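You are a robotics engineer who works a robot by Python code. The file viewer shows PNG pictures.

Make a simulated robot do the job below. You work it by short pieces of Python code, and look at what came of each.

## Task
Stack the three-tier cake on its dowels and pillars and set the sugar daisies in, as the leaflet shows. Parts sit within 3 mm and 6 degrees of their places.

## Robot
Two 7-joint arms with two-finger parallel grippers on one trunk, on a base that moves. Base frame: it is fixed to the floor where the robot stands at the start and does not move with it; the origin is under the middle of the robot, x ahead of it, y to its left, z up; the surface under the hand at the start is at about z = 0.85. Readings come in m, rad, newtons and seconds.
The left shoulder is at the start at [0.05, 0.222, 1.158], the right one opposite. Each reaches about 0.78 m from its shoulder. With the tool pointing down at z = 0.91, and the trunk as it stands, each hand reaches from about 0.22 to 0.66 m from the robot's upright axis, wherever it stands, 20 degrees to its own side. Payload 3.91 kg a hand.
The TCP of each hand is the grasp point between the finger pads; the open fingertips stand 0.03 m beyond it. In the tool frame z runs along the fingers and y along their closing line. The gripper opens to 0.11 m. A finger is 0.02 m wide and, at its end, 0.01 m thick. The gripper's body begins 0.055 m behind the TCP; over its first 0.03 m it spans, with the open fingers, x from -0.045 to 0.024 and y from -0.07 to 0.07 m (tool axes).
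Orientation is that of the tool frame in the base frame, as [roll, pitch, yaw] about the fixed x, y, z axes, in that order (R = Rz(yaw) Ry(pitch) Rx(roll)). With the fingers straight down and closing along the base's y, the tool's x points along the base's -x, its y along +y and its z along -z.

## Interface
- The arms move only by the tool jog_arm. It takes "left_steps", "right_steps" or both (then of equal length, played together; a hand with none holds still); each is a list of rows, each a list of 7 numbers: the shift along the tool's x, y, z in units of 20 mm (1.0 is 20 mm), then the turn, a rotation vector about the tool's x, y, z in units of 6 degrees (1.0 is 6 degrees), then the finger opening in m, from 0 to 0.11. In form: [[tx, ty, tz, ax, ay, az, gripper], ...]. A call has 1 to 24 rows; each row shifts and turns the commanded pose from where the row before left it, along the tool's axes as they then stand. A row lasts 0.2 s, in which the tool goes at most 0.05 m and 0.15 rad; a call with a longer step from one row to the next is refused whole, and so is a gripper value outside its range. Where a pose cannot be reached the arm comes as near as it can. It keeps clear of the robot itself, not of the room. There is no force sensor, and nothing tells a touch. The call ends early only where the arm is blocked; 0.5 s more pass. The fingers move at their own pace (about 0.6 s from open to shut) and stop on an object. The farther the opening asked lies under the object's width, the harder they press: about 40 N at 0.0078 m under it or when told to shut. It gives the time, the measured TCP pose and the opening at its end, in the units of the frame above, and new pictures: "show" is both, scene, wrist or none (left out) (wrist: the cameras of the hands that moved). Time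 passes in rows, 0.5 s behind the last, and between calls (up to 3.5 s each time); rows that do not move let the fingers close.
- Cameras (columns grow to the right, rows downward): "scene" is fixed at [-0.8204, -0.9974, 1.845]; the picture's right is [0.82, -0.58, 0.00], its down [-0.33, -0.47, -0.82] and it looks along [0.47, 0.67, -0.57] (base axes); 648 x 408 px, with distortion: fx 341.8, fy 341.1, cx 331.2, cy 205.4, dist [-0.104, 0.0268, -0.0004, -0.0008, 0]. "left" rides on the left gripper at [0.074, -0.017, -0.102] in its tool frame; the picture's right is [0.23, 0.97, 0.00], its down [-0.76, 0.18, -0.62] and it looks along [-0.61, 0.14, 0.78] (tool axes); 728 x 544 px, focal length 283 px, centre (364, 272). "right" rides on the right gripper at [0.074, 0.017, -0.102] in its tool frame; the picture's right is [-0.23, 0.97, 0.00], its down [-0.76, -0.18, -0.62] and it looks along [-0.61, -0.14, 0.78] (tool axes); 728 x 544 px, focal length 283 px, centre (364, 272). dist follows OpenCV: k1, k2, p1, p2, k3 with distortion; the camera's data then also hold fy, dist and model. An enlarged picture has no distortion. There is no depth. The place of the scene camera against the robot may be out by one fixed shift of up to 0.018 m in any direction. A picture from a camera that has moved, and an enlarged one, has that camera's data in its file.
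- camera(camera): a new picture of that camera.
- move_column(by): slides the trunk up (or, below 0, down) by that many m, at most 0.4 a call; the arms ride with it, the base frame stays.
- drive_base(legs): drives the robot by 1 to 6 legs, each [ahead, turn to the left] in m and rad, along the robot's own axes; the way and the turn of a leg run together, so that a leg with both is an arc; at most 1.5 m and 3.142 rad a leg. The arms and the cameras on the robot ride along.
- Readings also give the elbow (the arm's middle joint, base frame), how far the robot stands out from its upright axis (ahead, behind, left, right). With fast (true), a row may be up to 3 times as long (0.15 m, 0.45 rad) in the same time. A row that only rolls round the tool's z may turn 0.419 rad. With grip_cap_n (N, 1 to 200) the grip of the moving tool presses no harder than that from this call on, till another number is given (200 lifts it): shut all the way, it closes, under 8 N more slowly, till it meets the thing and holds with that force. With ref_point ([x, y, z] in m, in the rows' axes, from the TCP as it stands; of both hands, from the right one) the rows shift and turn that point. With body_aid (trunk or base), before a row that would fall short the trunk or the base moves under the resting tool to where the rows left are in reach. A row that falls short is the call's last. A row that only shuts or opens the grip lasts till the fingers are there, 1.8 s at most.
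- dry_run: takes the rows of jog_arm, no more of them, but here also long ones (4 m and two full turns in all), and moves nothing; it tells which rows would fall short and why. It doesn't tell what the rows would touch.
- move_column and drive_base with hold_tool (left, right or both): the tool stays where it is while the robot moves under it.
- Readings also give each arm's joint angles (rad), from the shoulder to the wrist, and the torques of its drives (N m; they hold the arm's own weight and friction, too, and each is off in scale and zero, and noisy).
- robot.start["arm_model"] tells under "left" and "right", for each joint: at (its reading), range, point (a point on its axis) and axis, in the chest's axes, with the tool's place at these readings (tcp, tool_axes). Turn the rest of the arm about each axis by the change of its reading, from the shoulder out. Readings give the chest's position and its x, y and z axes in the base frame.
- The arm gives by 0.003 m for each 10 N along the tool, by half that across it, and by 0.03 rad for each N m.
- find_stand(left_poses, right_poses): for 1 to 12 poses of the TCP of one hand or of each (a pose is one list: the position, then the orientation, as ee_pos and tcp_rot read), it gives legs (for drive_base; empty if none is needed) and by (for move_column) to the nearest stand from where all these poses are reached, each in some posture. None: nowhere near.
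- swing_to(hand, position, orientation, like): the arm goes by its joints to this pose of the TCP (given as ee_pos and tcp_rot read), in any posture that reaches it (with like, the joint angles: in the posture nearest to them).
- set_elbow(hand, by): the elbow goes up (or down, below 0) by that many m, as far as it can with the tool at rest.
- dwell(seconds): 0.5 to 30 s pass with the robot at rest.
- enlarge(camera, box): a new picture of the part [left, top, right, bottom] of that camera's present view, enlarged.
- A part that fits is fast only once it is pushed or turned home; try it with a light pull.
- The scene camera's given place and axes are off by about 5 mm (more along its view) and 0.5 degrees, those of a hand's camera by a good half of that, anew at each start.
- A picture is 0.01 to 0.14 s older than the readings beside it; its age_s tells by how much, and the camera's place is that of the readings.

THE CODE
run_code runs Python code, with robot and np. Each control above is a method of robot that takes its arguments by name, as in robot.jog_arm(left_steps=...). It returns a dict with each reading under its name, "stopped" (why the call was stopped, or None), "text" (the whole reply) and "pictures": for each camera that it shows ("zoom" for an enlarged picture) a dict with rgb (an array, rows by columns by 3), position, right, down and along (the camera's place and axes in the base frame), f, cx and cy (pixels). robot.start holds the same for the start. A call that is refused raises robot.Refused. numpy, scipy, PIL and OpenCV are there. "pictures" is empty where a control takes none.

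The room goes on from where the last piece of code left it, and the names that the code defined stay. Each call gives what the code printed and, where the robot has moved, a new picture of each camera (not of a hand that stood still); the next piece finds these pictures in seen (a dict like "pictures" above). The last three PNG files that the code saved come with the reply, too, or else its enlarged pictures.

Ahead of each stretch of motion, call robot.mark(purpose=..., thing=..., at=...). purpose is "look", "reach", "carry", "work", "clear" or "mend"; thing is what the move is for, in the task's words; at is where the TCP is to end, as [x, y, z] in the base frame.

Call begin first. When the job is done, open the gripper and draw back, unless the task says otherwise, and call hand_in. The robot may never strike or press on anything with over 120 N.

Request:
begin()

```text
The code runs in /workdir/runs/start0.
t: 0.0
left_ee_pos: [0.2762, -0.0434, 1.1711]
left_tcp_rot: [-3.141, 0.0, -3.14]
left_finger_gap: 0.11
left_joint angles: [2.049, 0.113, -1.314, 1.759, -1.037, 1.756, -1.381]
left_joint torques: [10.11, 2.09, 5.1, -2.68, 0.09, 0.03, 0.01]
left_elbow: [0.3133, 0.2367, 1.301]
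right_ee_pos: [0.3162, -0.3707, 1.0002]
right_tcp_rot: [-3.141, -0.001, -3.142]
right_finger_gap: 0.1104
right_joint angles: [0.065, 1.703, -0.019, 2.182, 1.707, -1.532, 0.604]
right_joint torques: [5.98, 9.23, 4.39, -0.42, -0.01, 0.02, -0.07]
right_elbow: [0.0665, -0.5167, 1.1997]
trunk travel left (down, up): [-0.4, 0.082]
robot x, y, heading: [-0.0025, -0.0047, -0.004]
stands out: [0.378, 0.293, 0.293, 0.584]
chest position: [-0.0007, -0.0003, 1.1572]
chest axes: [[1.0, 0.0, 0.0], [0.0, 1.0, 0.0], [0.0, 0.0, 1.0]]
at 0 s; pictures: scene, right, left
```

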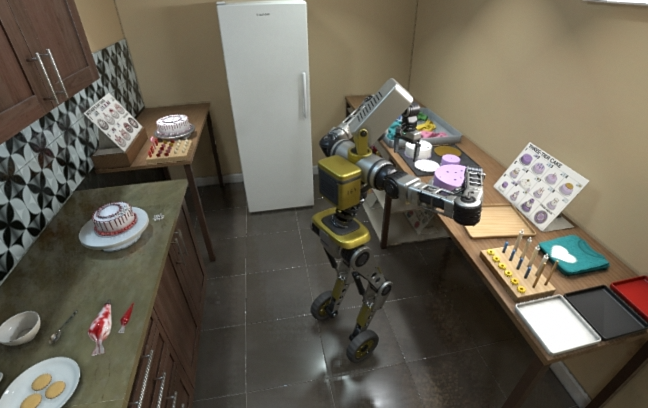

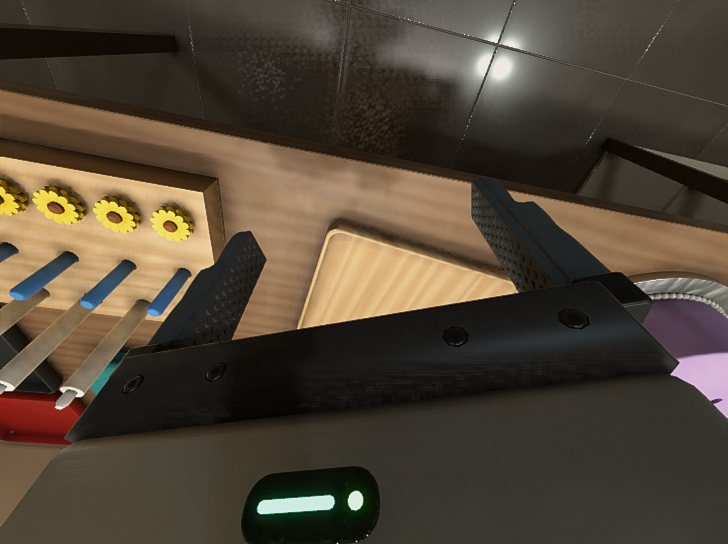

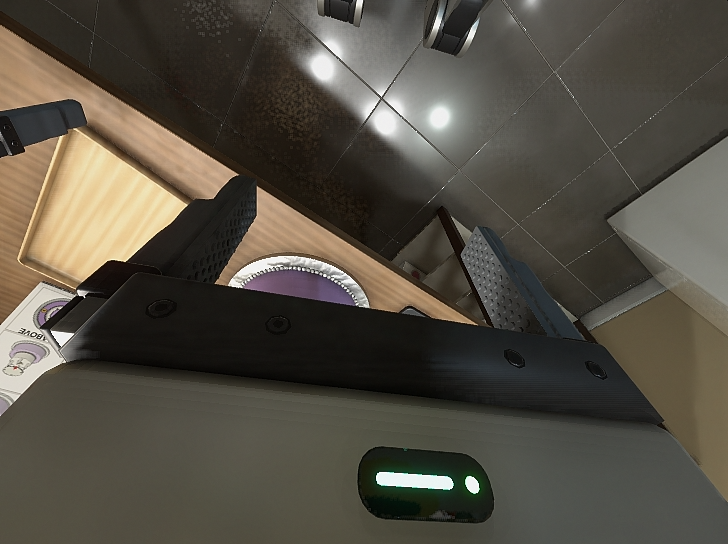

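```python
import numpy as np
from PIL import Image
print(robot.start.keys())
print(robot.start['arm_model'])
for k,v in robot.start['pictures'].items(): print(k,{a:b for a,b in v.items() if a!='rgb'})
r=robot.enlarge(camera='scene',box=[488,135,596,235]); print(r['text'])
r=robot.enlarge(camera='scene',box=[385,105,493,205])
r=robot.enlarge(camera='scene',box=[470,215,590,315])
```

```text
dict_keys(['stopped', 'text', 't', 'left_ee_pos', 'left_tcp_rot', 'left_finger_gap', 'left_joint angles', 'left_joint torques', 'left_elbow', 'right_ee_pos', 'right_tcp_rot', 'right_finger_gap', 'right_joint angles', 'right_joint torques', 'right_elbow', 'trunk travel left (down, up)', 'robot x, y, heading', 'stands out', 'chest position', 'chest axes', 'pictures', 'arm_model'])
{'left': {'at': [2.04902, 0.11327, -1.31476, 1.75912, -1.0369, 1.75563, -1.38021], 'range': [[-1.15192, 2.96706], [-0.40143, 2.56563], [-2.56563, 2.56563], [0.03491, 2.51327], [-2.86234, 2.86234], [-2.00713, 2.00713], [-3.00197, 3.00197]], 'point': [[0.05, 0.1578, 0.0], [0.05, 0.2222, 0.0], [0.1288, 0.2323, 0.0408], [0.3121, 0.2367, 0.1416], [0.3124, 0.1463, 0.1686], [0.2763, -0.0427, 0.2048], [0.2763, -0.0428, 0.1498]], 'axis': [[0.0, -1.0, 0.0], [-0.4602, 0.0, 0.8878], [-0.8821, -0.1131, -0.4572], [0.4706, -0.2516, -0.8457], [0.1843, 0.9654, -0.1846], [0.9823, -0.1874, 0.0006], [-0.0004, 0.001, 1.0]], 'slides': [False, False, False, False, False, False, False], 'tcp': [0.2764, -0.0429, 0.0148], 'tool_axes': [[-1.0, -0.0021, -0.0004], [-0.0021, 1.0, -0.001], [0.0004, -0.001, -1.0]]}, 'right': {'at': [0.0644, 1.70379, -0.01833, 2.18201, 1.70606, -1.5324, 0.60388], 'range': [[-1.15192, 2.96706], [-0.40143, 2.56563], [-2.56563, 2.56563], [0.03491, 2.51327], [-2.86234, 2.86234], [-2.00713, 2.00713], [-3.00197, 3.00197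]], 'point': [[0.05, -0.1578, 0.0], [0.05, -0.2222, 0.0], [0.0492, -0.3107, 0.0118], [0.0674, -0.5173, 0.0403], [0.1546, -0.4813, 0.0395], [0.3158, -0.3703, 0.032], [0.3158, -0.3703, -0.023]], 'axis': [[0.0, -1.0, 0.0], [-0.9979, 0.0, -0.0644], [-0.0085, -0.9912, 0.1324], [-0.0454, 0.1326, 0.9901], [0.823, 0.5667, -0.0382], [0.5672, -0.8236, 0.0001], [0.0002, 0.0, -1.0]], 'slides': [False, False, False, False, False, False, False], 'tcp': [0.3158, -0.3703, -0.158], 'tool_axes': [[-1.0, 0.0008, -0.0002], [0.0008, 1.0, 0.0], [0.0002, 0.0, -1.0]]}}
scene {'position': array([-0.8204, -0.9974,  1.845 ]), 'right': array([ 0.8159, -0.5782,  0.    ]), 'down': array([-0.33  , -0.4657, -0.8211]), 'along': array([ 0.4747,  0.67  , -0.5708]), 'f': 341.8, 'cx': 331.2, 'cy': 205.4, 'fy': 341.1, 'dist': array([-0.104 ,  0.0268, -0.0004, -0.0008,  0.    ]), 'model': 'radial', 'age_s': 0.057}
right {'position': array([ 0.2419, -0.3531,  1.1031]), 'right': array([ 2.285e-01,  9.736e-01, -7.000e-04]), 'down': array([ 0.7607, -0.178 ,  0.6241]), 'along': array([ 0.6074, -0.1432, -0.7813]), 'f': 282.9, 'cx': 364.0, 'cy': 272.0, 'age_s': 0.049}
left {'position': array([ 0.2018, -0.059 ,  1.2743]), 'right': array([-2.284e-01,  9.736e-01,  5.000e-04]), 'down': array([0.762 , 0.1784, 0.6225]), 'along': array([ 0.606 ,  0.1425, -0.7826]), 'f': 282.9, 'cx': 364.0, 'cy': 272.0, 'age_s': 0.038}
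3.85 times; it has an f, cx and cy of its own
at 0 s; pictures: 002_zoom.png, 003_zoom.png, 004_zoom.png
```

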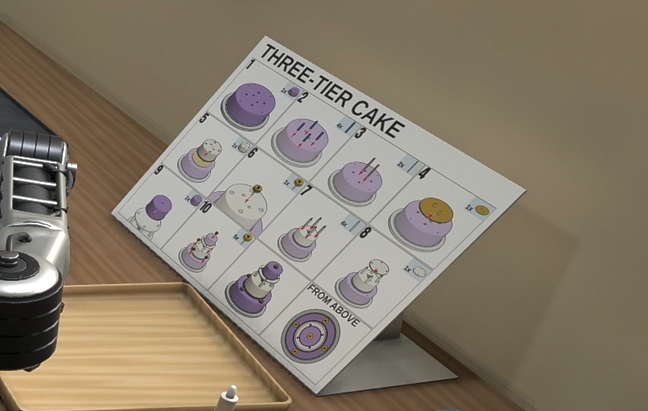

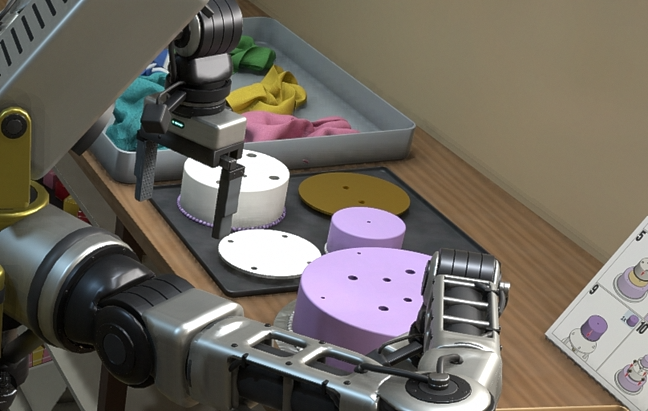

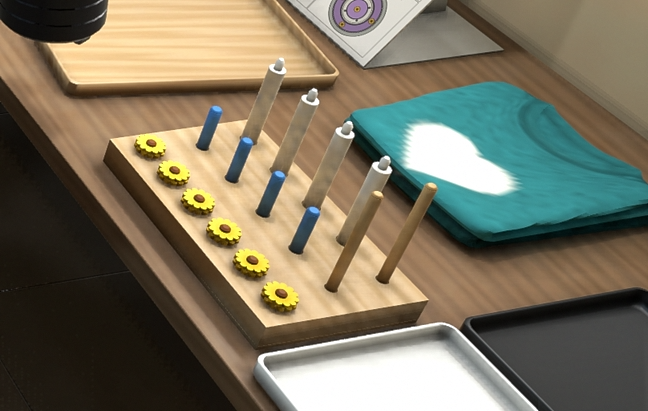

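```python
import cv2
def zoom(cam,box,name=None,scale=None):
    r=robot.enlarge(camera=cam,box=box)
    p=r['pictures']['zoom']
    if name:
        im=Image.fromarray(p['rgb'])
        if scale: im=im.resize((int(im.width*scale),int(im.height*scale)),Image.LANCZOS)
        im.save(name)
    return p
zoom('scene',[510,148,558,186],'a.png',2)
zoom('scene',[540,160,590,205],'b.png',2)
zoom('scene',[503,185,563,232],'c.png',2)
```

```text
at 0 s; pictures: a.png, b.png, c.png
```

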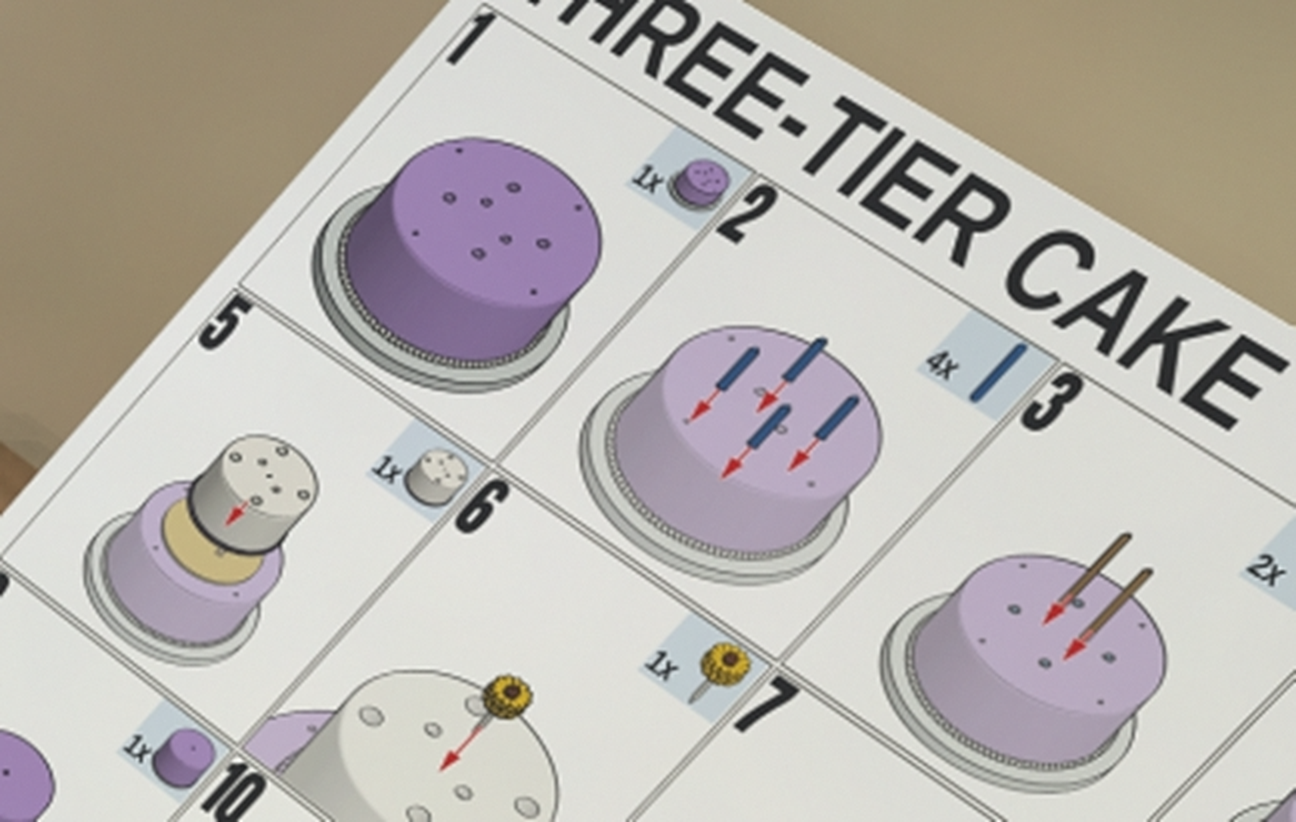

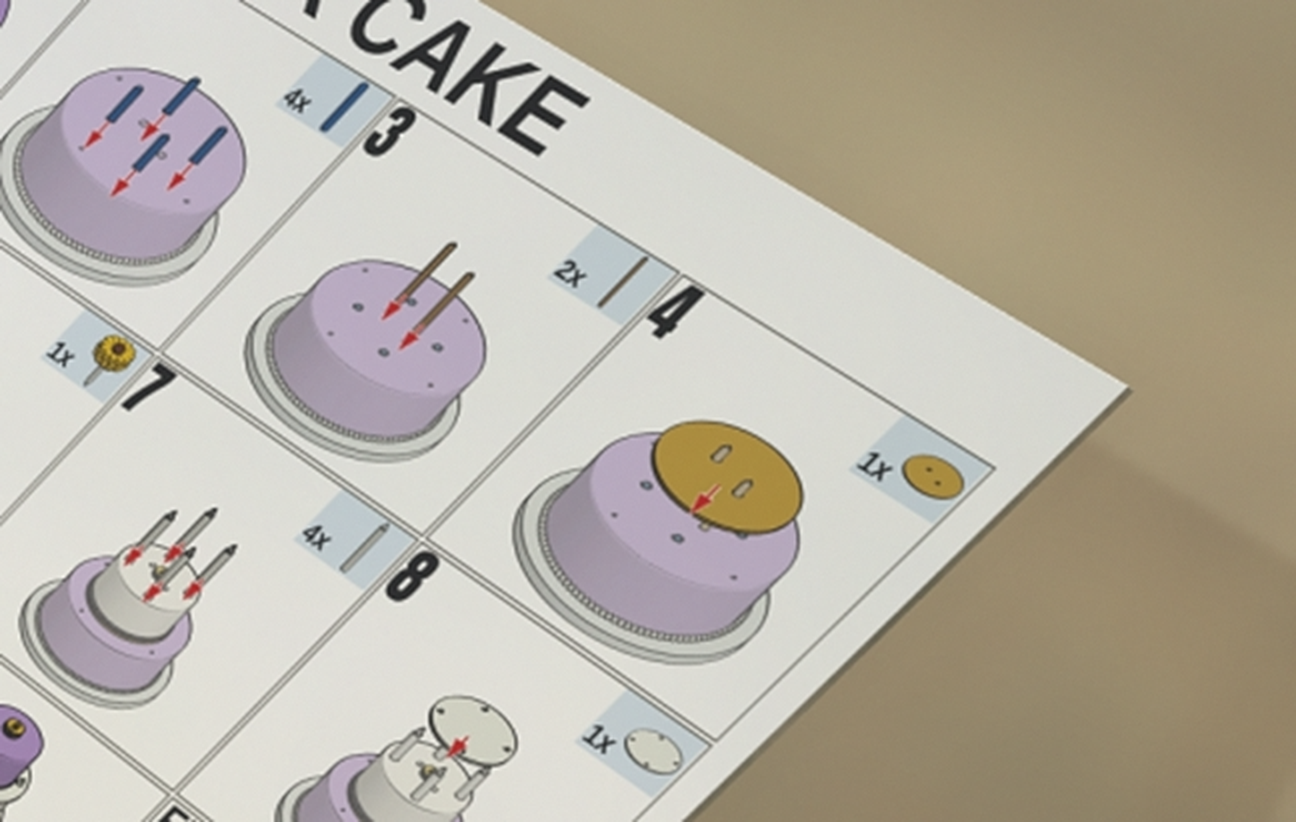

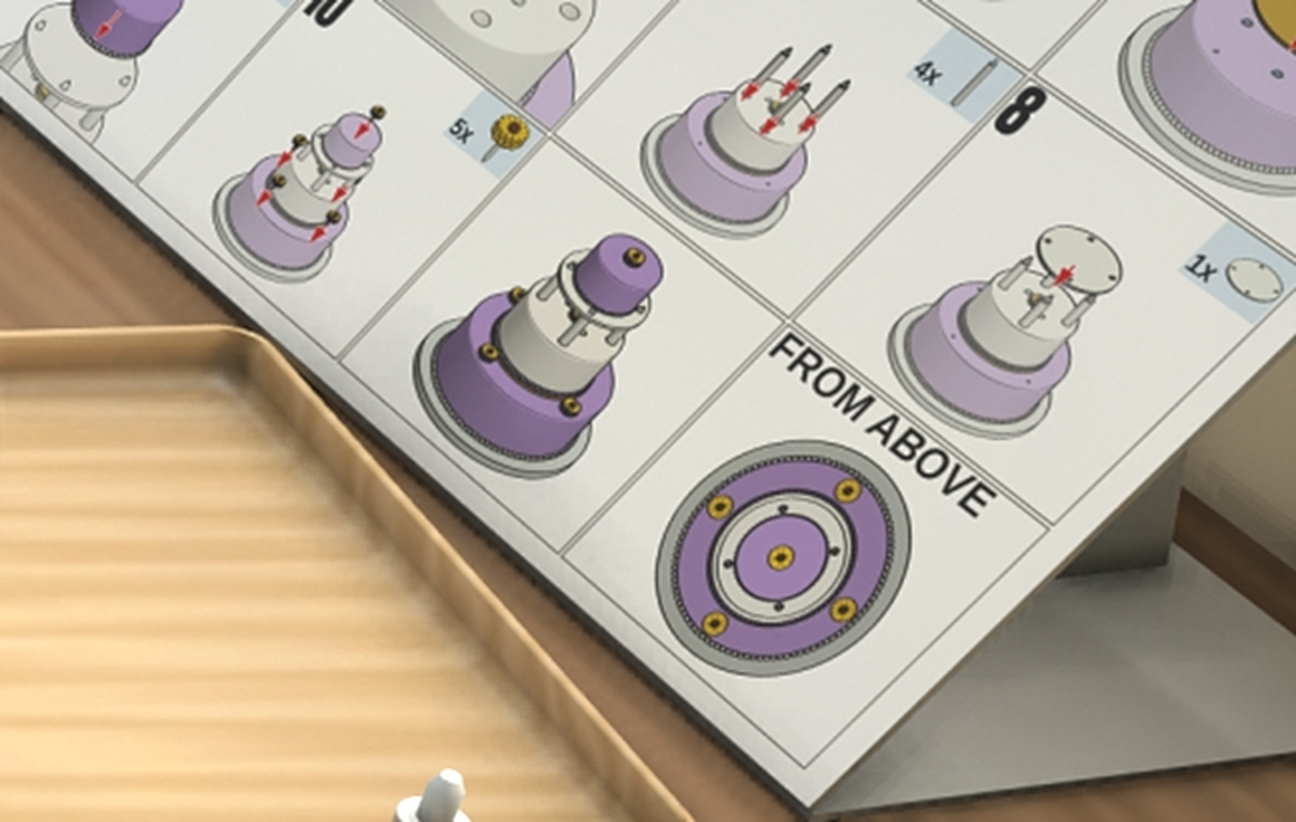

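```python
zoom('scene',[495,165,545,205],'a.png',2)
zoom('scene',[405,128,475,180],'b.png',2)
zoom('scene',[415,150,495,205],'c.png',2)
```

```text
at 0 s; pictures: a.png, b.png, c.png
```

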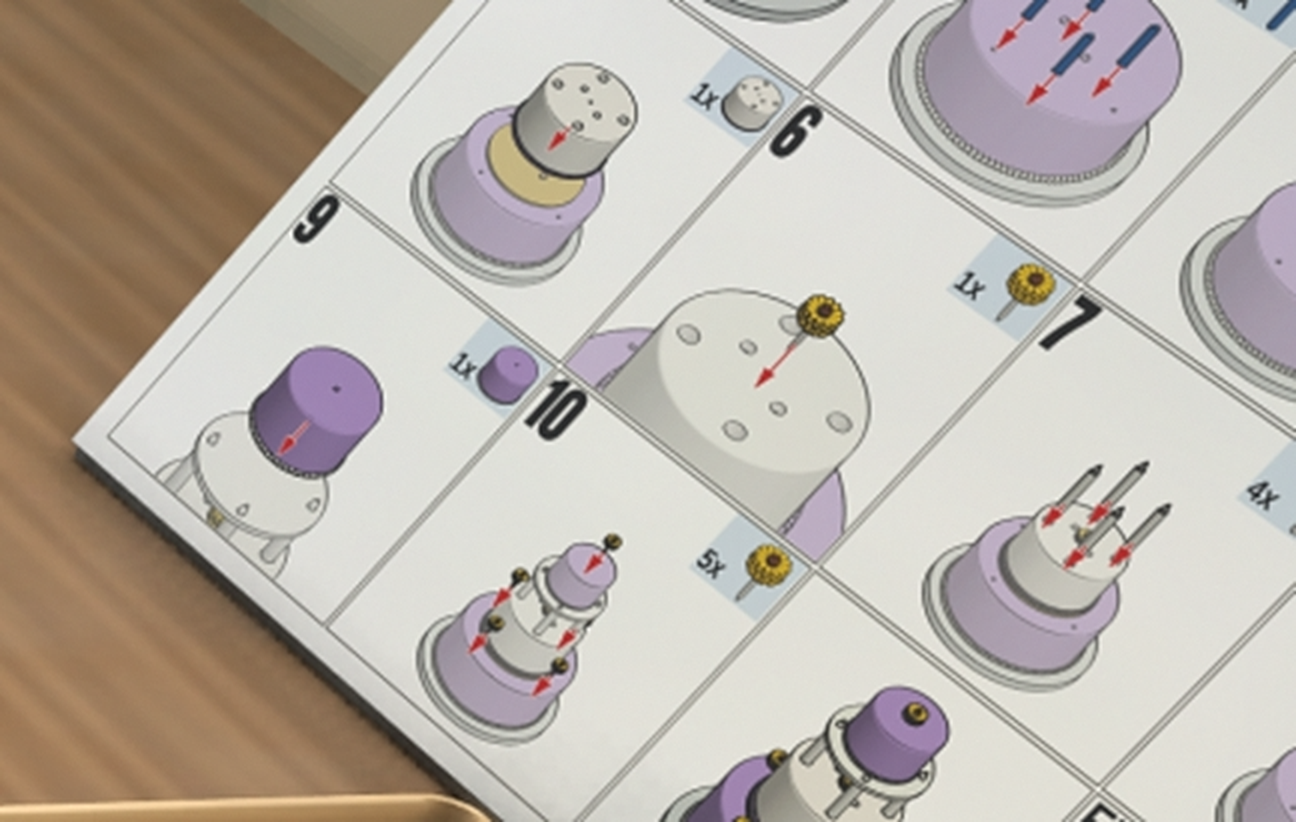

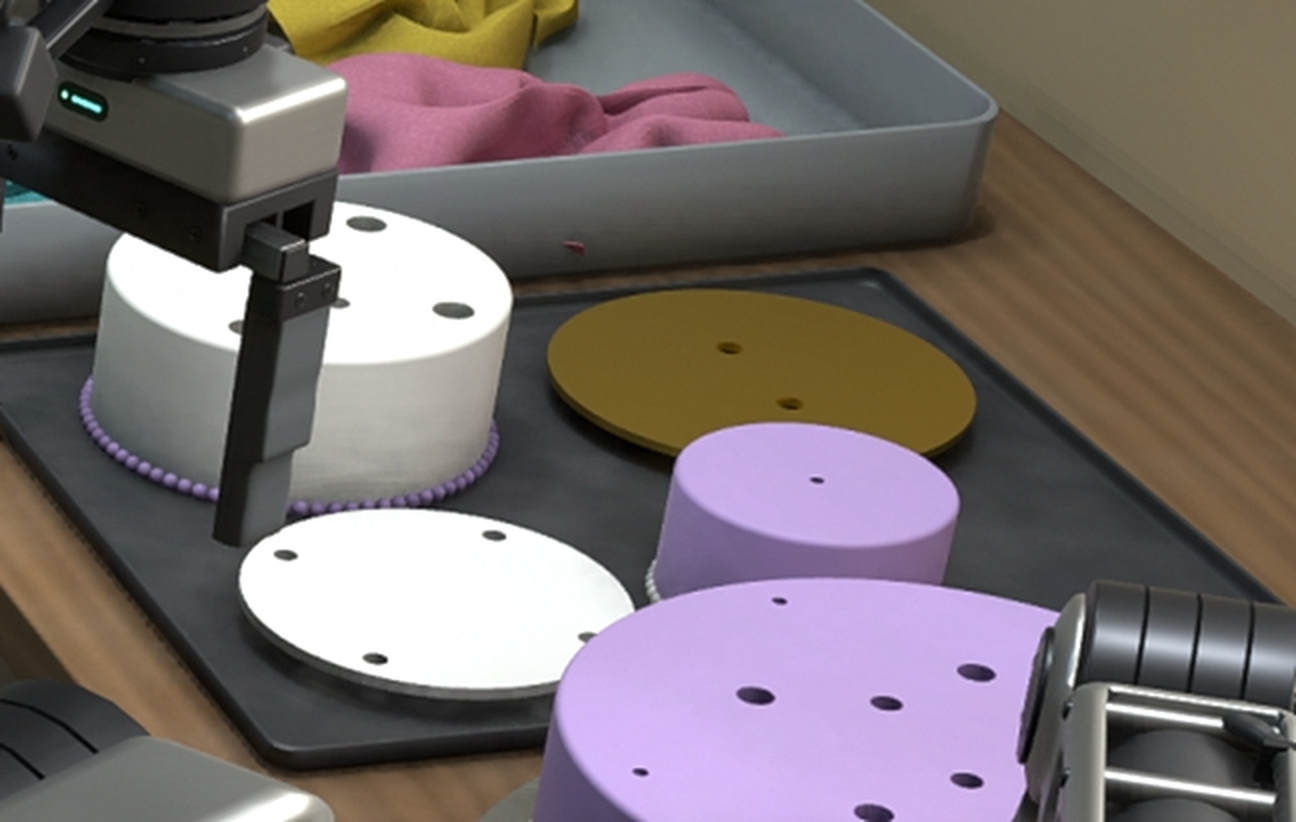

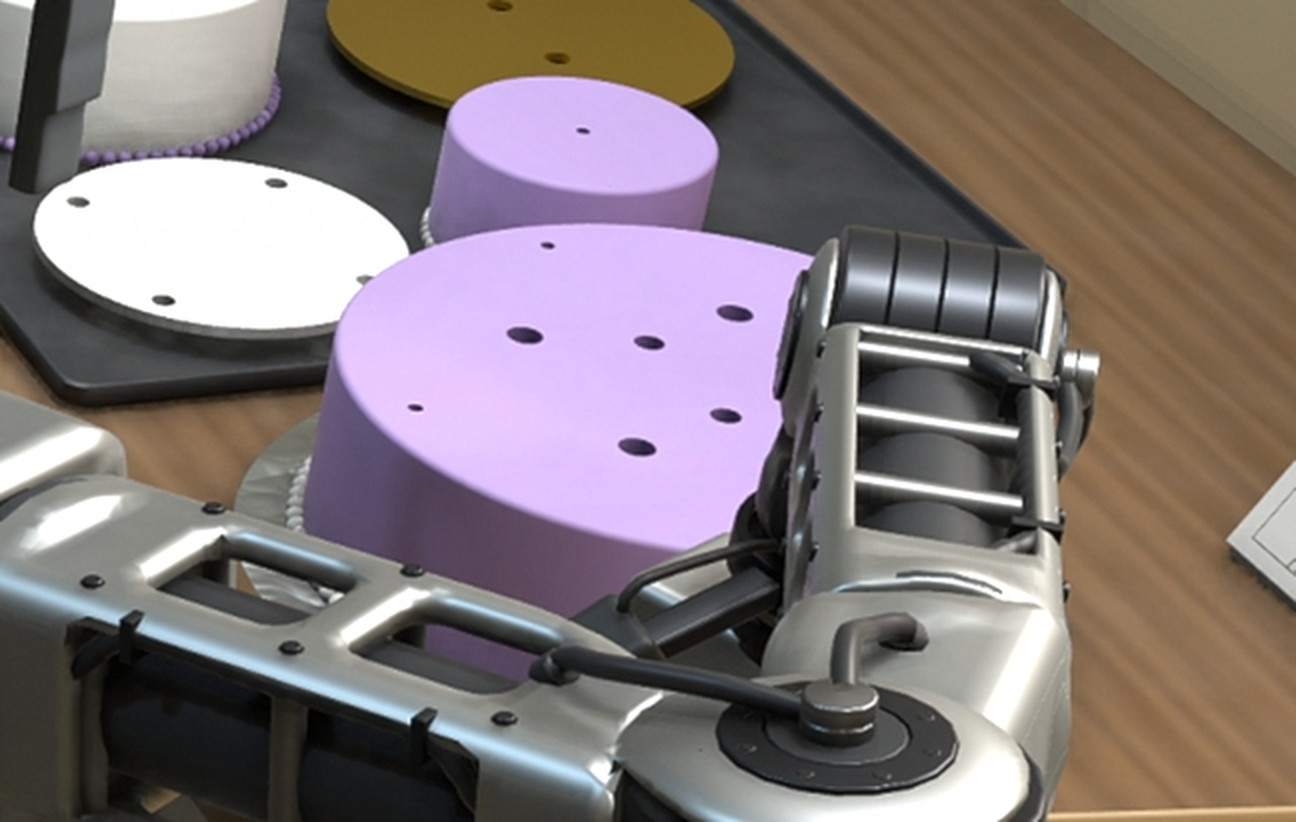

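```python
from scipy.spatial.transform import Rotation as Rot
np.set_printoptions(precision=4,suppress=True,linewidth=150)
def ray(p,u,v):
    if 'dist' in p and p.get('dist') is not None:
        K=np.array([[p['f'],0,p['cx']],[0,p.get('fy',p['f']),p['cy']],[0,0,1]])
        x,y=cv2.undistortPoints(np.array([[[u,v]]],float),K,np.array(p['dist']))[0,0]
    else:
        x=(u-p['cx'])/p['f']; y=(v-p['cy'])/p['f']
    d=x*np.array(p['right'])+y*np.array(p['down'])+np.array(p['along'])
    return np.array(p['position']),d/np.linalg.norm(d)
def onz(p,u,v,z):
    o,d=ray(p,u,v); return o+d*(z-o[2])/d[2]
def proj(p,X):
    X=np.atleast_2d(X)-np.array(p['position'])
    x=X@np.array(p['right']);y=X@np.array(p['down']);z=X@np.array(p['along'])
    x=x/z;y=y/z
    if 'dist' in p and p.get('dist') is not None:
        k1,k2,p1,p2,k3=p['dist'];r2=x*x+y*y;s=1+k1*r2+k2*r2**2+k3*r2**3
        x,y=x*s+2*p1*x*y+p2*(r2+2*x*x),y*s+p1*(r2+2*y*y)+2*p2*x*y
    return np.stack([p['f']*x+p['cx'],p.get('fy',p['f'])*y+p['cy']],-1).squeeze()
def tri(obs):
    A=np.zeros((3,3));b=np.zeros(3);rs=[]
    for p,u,v in obs:
        o,d=ray(p,u,v);M=np.eye(3)-np.outer(d,d);A+=M;b+=M@o;rs.append((o,M))
    X=np.linalg.solve(A,b)
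    return X,[float(np.linalg.norm(M@(X-o))) for o,M in rs]
S0=robot.start['pictures']
pA=zoom('scene',[400,128,490,195],'a.png',2)
pB=zoom('scene',[478,222,568,302],'b.png',2)
for p in (pA,pB): print({a:b for a,b in p.items() if a!='rgb'},p['rgb'].shape)
pC=zoom('right',[0,130,260,420],'c.png',2);print({a:b for a,b in pC.items() if a!='rgb'},pC['rgb'].shape)
```

```text
{'position': array([-0.8204, -0.9974,  1.845 ]), 'right': array([ 0.8159, -0.5782,  0.    ]), 'down': array([-0.33  , -0.4657, -0.8211]), 'along': array([ 0.4747,  0.67  , -0.5708]), 'f': 2025.5, 'cx': -365.2, 'cy': 472.3, 'age_s': 0.057} (411, 648, 3)
{'position': array([-0.8204, -0.9974,  1.845 ]), 'right': array([ 0.8159, -0.5782,  0.    ]), 'down': array([-0.33  , -0.4657, -0.8211]), 'along': array([ 0.4747,  0.67  , -0.5708]), 'f': 1638.5, 'cx': -637.1, 'cy': -81.6, 'age_s': 0.057} (411, 648, 3)
{'position': array([ 0.2419, -0.3531,  1.1031]), 'right': array([ 0.2285,  0.9736, -0.0007]), 'down': array([ 0.7607, -0.178 ,  0.6241]), 'along': array([ 0.6074, -0.1432, -0.7813]), 'f': 530.8, 'cx': 682.8, 'cy': 266.4, 'age_s': 0.049} (544, 728, 3)
at 0 s; pictures: a.png, b.png, c.png
```

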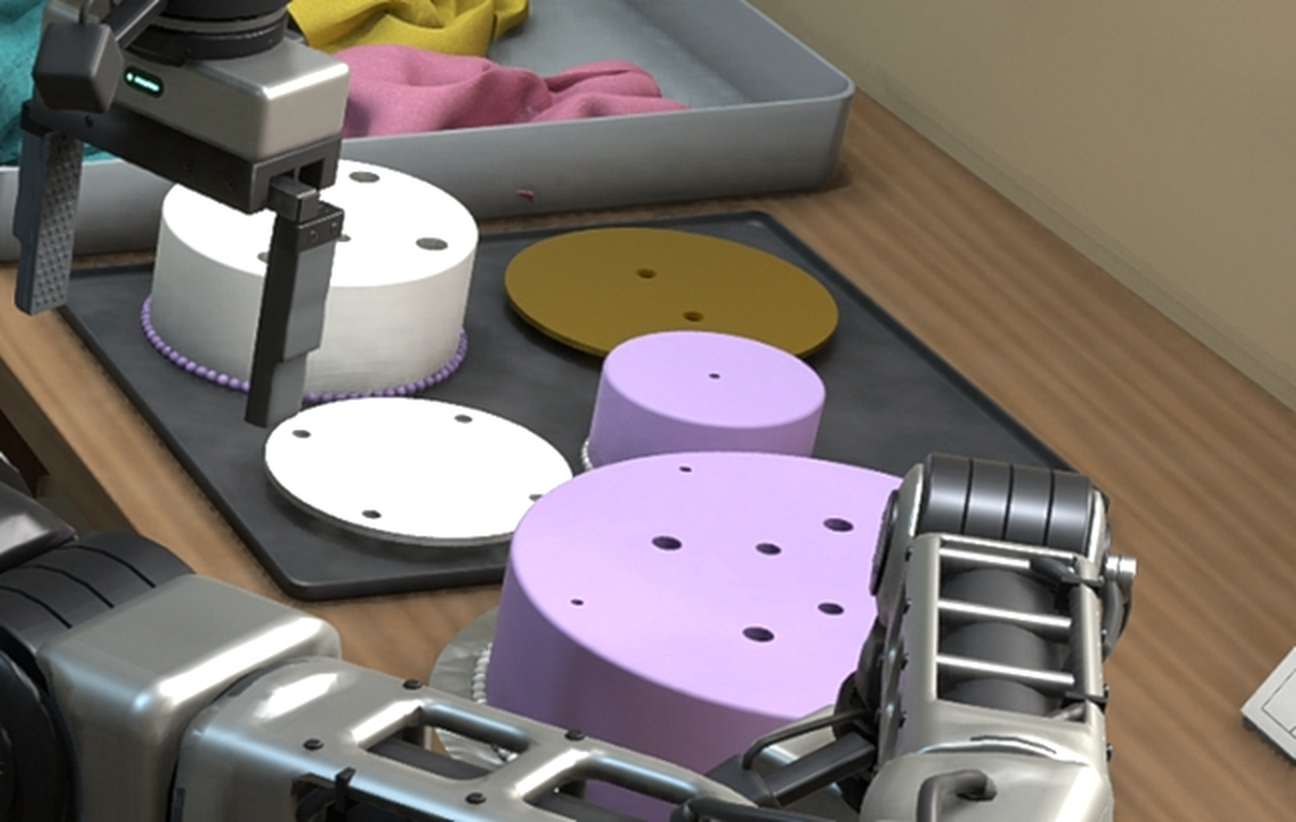

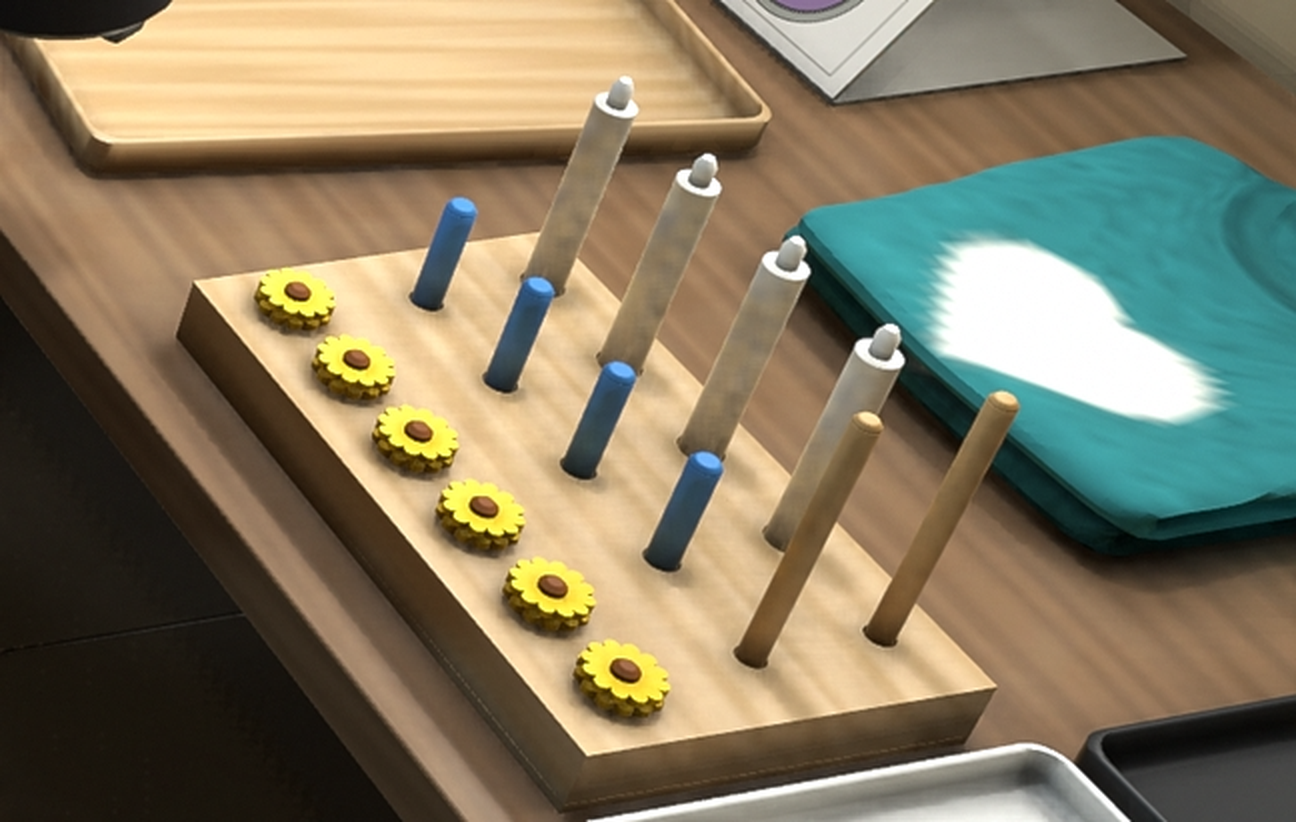

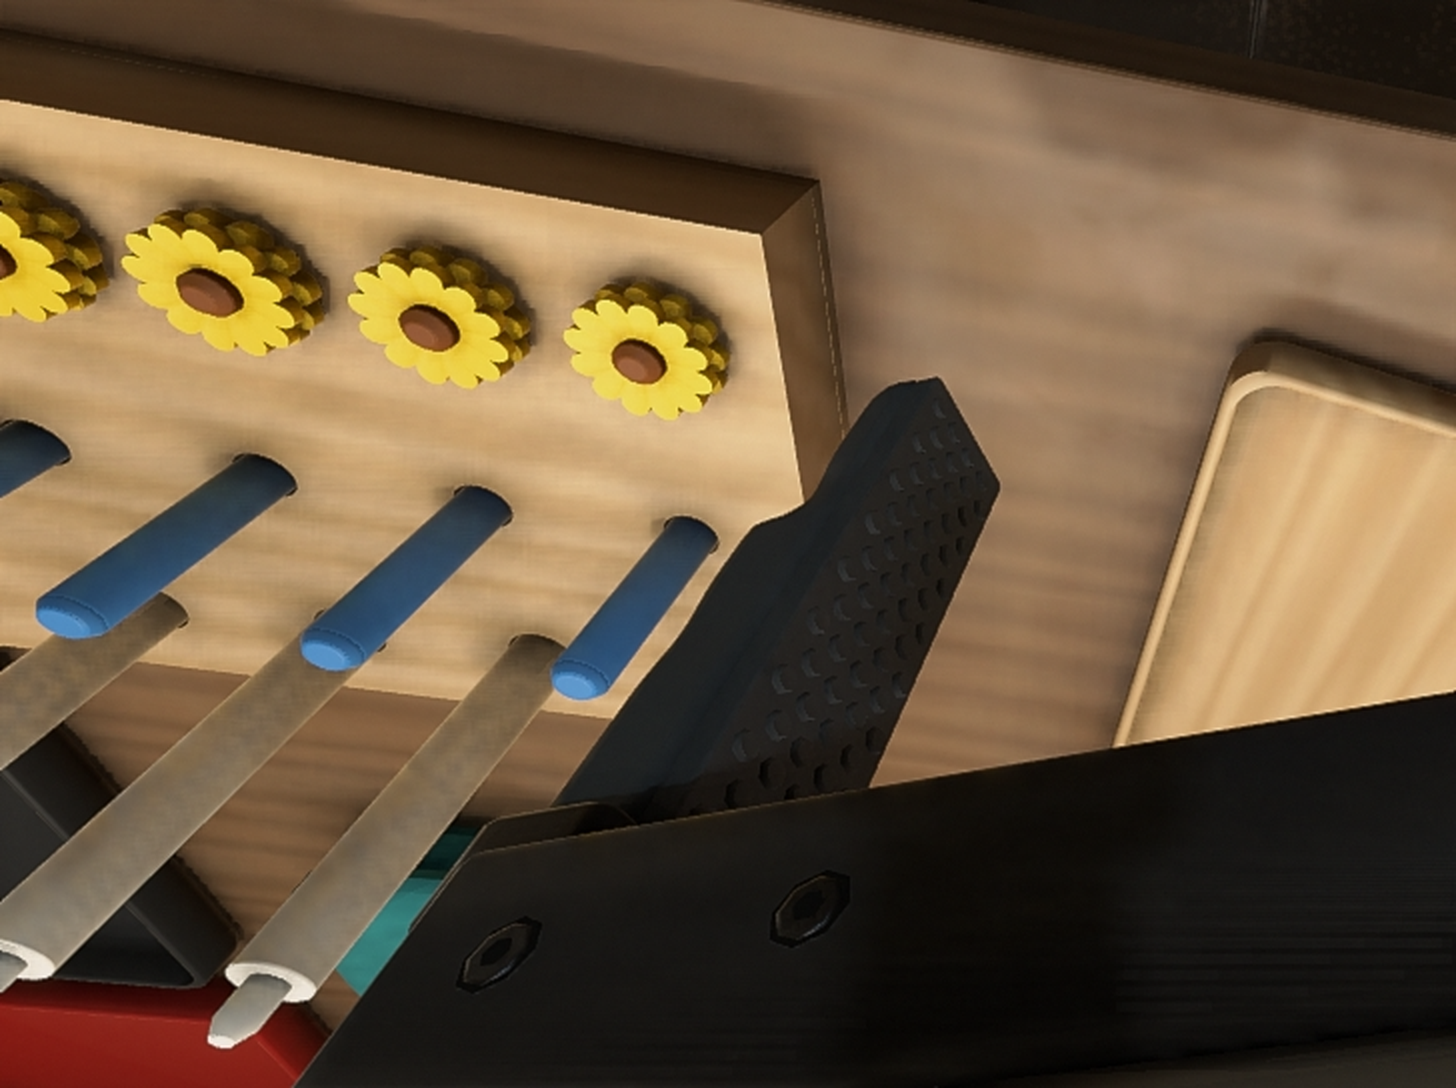

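```python
def T2(*obs):
    X,r=tri([(p,u/2,v/2) for p,u,v in obs]); return X,np.round(r,4)
print('daisy0',T2((pB,297,290),(pC,637,362)))
print('daisy1',T2((pB,356,358),(pC,428,330)))
print('daisy2',T2((pB,418,430),(pC,208,294)))
print('blue0',T2((pB,461,205),(pC,578,685)))
print('blue1',T2((pB,538,285),(pC,330,654)))
print('blue2',T2((pB,618,370),(pC,68,621)))
print('blue0 base',T2((pB,427,299),(pC,690,539)))
print('pillar0 tip',T2((pB,625,80),(pC,220,1040)))
print('rack corner top',T2((pB,194,281),(pC,762,234)))
print('rack corner bot',T2((pB,176,335),(pC,820,181)))
for n,(u,v) in dict(c0=(194,281),c1=(587,755),c2=(996,687),c3=(545,232)).items(): print(n,onz(pB,u/2,v/2,0.88))
```

```text
daisy0 (array([ 0.3206, -0.5404,  0.8926]), array([0.0004, 0.0004]))
daisy1 (array([ 0.3027, -0.5791,  0.8934]), array([0.0002, 0.0002]))
daisy2 (array([ 0.2846, -0.6178,  0.8941]), array([0.0003, 0.0003]))
blue0 (array([ 0.3745, -0.5696,  0.9346]), array([0.0006, 0.0006]))
blue1 (array([ 0.3529, -0.6158,  0.9354]), array([0.0003, 0.0003]))
blue2 (array([ 0.3312, -0.6614,  0.9361]), array([0.0003, 0.0003]))
blue0 base (array([ 0.3747, -0.5707,  0.8817]), array([0.0001, 0.0001]))
pillar0 tip (array([ 0.3867, -0.6037,  1.0127]), array([0.0051, 0.0051]))
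rack corner top (array([ 0.3042, -0.5049,  0.8797]), array([0.0009, 0.0009]))
rack corner bot (array([ 0.3042, -0.505 ,  0.848 ]), array([0.0011, 0.0011]))
c0 [ 0.3051 -0.5053  0.88  ]
c1 [ 0.1985 -0.743   0.88  ]
c2 [ 0.3545 -0.8144  0.88  ]
c3 [ 0.4587 -0.5755  0.88  ]
at 0 s; pictures: none, as the robot has not moved
```

```python
print('pillar1 tip',T2((pB,706,158),(pC,220,1040)))
print('pillar1 sh',T2((pB,698,183),(pC,270,982)))
for n,(u,v) in dict(p0=(545,283),p1=(620,362),p2=(702,447),p3=(788,538),w0=(751,657),w1=(881,636),b0=(427,299),b1=(501,381),b2=(580,467),b3=(662,560)).items(): print(n,onz(pB,u/2,v/2,0.8815), proj(pC,onz(pB,u/2,v/2,0.8815))*2)
def height(p,base,top):
    o,d=ray(p,*top); 
    t=(base[:2]-o[:2])@d[:2]/(d[:2]@d[:2]); return o+t*d
print(height(pB,onz(pB,751/2,657/2,.8815),(868/2,420/2)))
print(height(pB,onz(pB,881/2,636/2,.8815),(1003/2,400/2)))
for n,(u,v) in enumerate([(297,290),(356,358),(418,430),(484,505),(553,585),(626,669)]): print('daisy',n,onz(pB,u/2,v/2,.894))
# cake
for z in (0.93,0.94,0.95):
    print(z)
    for n,(u,v) in dict(bA=(666,543),bB=(838,525),bC=(758,634),wA=(768,548),wB=(831,608),d1=(685,469),d2=(577,602)).items(): print(n,onz(pA,u/2,v/2,z))
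print('plate',[onz(pA,u/2,v/2,0.862) for u,v in [(301,434),(463,418),(371,514),(538,497)]])
print('gold',[onz(pA,u/2,v/2,0.862) for u,v in [(646,273),(692,316),(505,284),(838,314)]])
print('tray',[onz(pA,u/2,v/2,0.855) for u,v in [(295,590),(760,212),(45,275)]])
print('top',[onz(pA,u/2,v/2,0.905) for u,v in [(714,376),(602,372),(826,392)]])
print('mid',[onz(pA,u/2,v/2,0.92) for u,v in [(364,177),(432,244),(268,257),(162,208),(478,238)]])
```

```text
pillar1 tip (array([ 0.4026, -0.638 ,  0.9947]), array([0.0011, 0.0011]))
pillar1 sh (array([ 0.4034, -0.6389,  0.9817]), array([0.0009, 0.0009]))
p0 [ 0.4256 -0.5943  0.8815] [724.8322 680.2225]
p1 [ 0.4051 -0.6392  0.8815] [548.6325 657.5052]
p2 [ 0.3849 -0.6851  0.8815] [363.1289 634.7712]
p3 [ 0.3639 -0.7309  0.8815] [168.4336 609.3046]
w0 [ 0.2921 -0.754   0.8815] [-174.6705  415.7353]
w1 [ 0.3427 -0.7773  0.8815] [-36.4684 582.8436]
b0 [ 0.3748 -0.5706  0.8815] [690.5278 538.3892]
b1 [ 0.3539 -0.6167  0.8815] [486.94   509.2853]
b2 [ 0.3337 -0.6625  0.8815] [277.3138 480.8913]
b3 [ 0.3121 -0.7084  0.8815] [ 53.2031 446.6777]
[ 0.2917 -0.7524  1.0051]
[ 0.3424 -0.7753  1.0046]
daisy 0 [ 0.3195 -0.5411  0.894 ]
daisy 1 [ 0.3024 -0.5794  0.894 ]
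daisy 2 [ 0.2851 -0.6179  0.894 ]
daisy 3 [ 0.2684 -0.6563  0.894 ]
daisy 4 [ 0.251  -0.6948  0.894 ]
daisy 5 [ 0.2339 -0.7333  0.894 ]
0.93
bA [ 0.6541 -0.0311  0.93  ]
bB [ 0.7332 -0.0661  0.93  ]
bC [ 0.6206 -0.1087  0.93  ]
wA [ 0.6886 -0.0613  0.93  ]
wB [ 0.6663 -0.1129  0.93  ]
d1 [0.7197 0.0107 0.93  ]
d2 [ 0.5775 -0.0433  0.93  ]
0.94
bA [ 0.638  -0.0416  0.94  ]
bB [ 0.7162 -0.0763  0.94  ]
bC [ 0.6048 -0.1184  0.94  ]
wA [ 0.6721 -0.0715  0.94  ]
wB [ 0.6501 -0.1225  0.94  ]
d1 [ 0.7029 -0.0003  0.94  ]
d2 [ 0.5622 -0.0537  0.94  ]
0.95
bA [ 0.6219 -0.0522  0.95  ]
bB [ 0.6992 -0.0865  0.95  ]
bC [ 0.5891 -0.1281  0.95  ]
wA [ 0.6556 -0.0818  0.95  ]
wB [ 0.6338 -0.1322  0.95  ]
d1 [ 0.6861 -0.0114  0.95  ]
d2 [ 0.5469 -0.0642  0.95  ]
plate [array([0.7026, 0.2258, 0.862 ]), array([0.7851, 0.1892, 0.862 ]), array([0.667 , 0.1458, 0.862 ]), array([0.7493, 0.1092, 0.862 ])]
gold [array([1.0038, 0.2481, 0.862 ]), array([0.9807, 0.1981, 0.862 ]), array([0.9285, 0.2842, 0.862 ]), array([1.0479, 0.1535, 0.862 ])]
tray [array([0.5886, 0.1225, 0.855 ]), array([1.136, 0.272, 0.855]), array([0.7392, 0.4505, 0.855 ])]
top [array([0.855 , 0.0946, 0.905 ]), array([0.812 , 0.1305, 0.905 ]), array([0.8867, 0.0503, 0.905 ])]
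mid [array([0.8675, 0.3438, 0.92  ]), array([0.8318, 0.2638, 0.92  ]), array([0.7486, 0.3031, 0.92  ]), array([0.7475, 0.3793, 0.92  ]), array([0.8576, 0.2546, 0.92  ])]
at 0 s; pictures: none, as the robot has not moved
```

```python
pD=zoom('scene',[290,140,500,380],'a.png',2)
pE=zoom('scene',[410,140,470,178],'b.png',2)
pF=zoom('scene',[380,180,648,408],'c.png',2)
for p in (pD,pE,pF): print(p['f'],p['cx'],p['cy'])
```

```text
557.1 213.3 109.9
3542.3 -822.4 695.0
555.3 47.9 44.6
at 0 s; pictures: a.png, b.png, c.png
```

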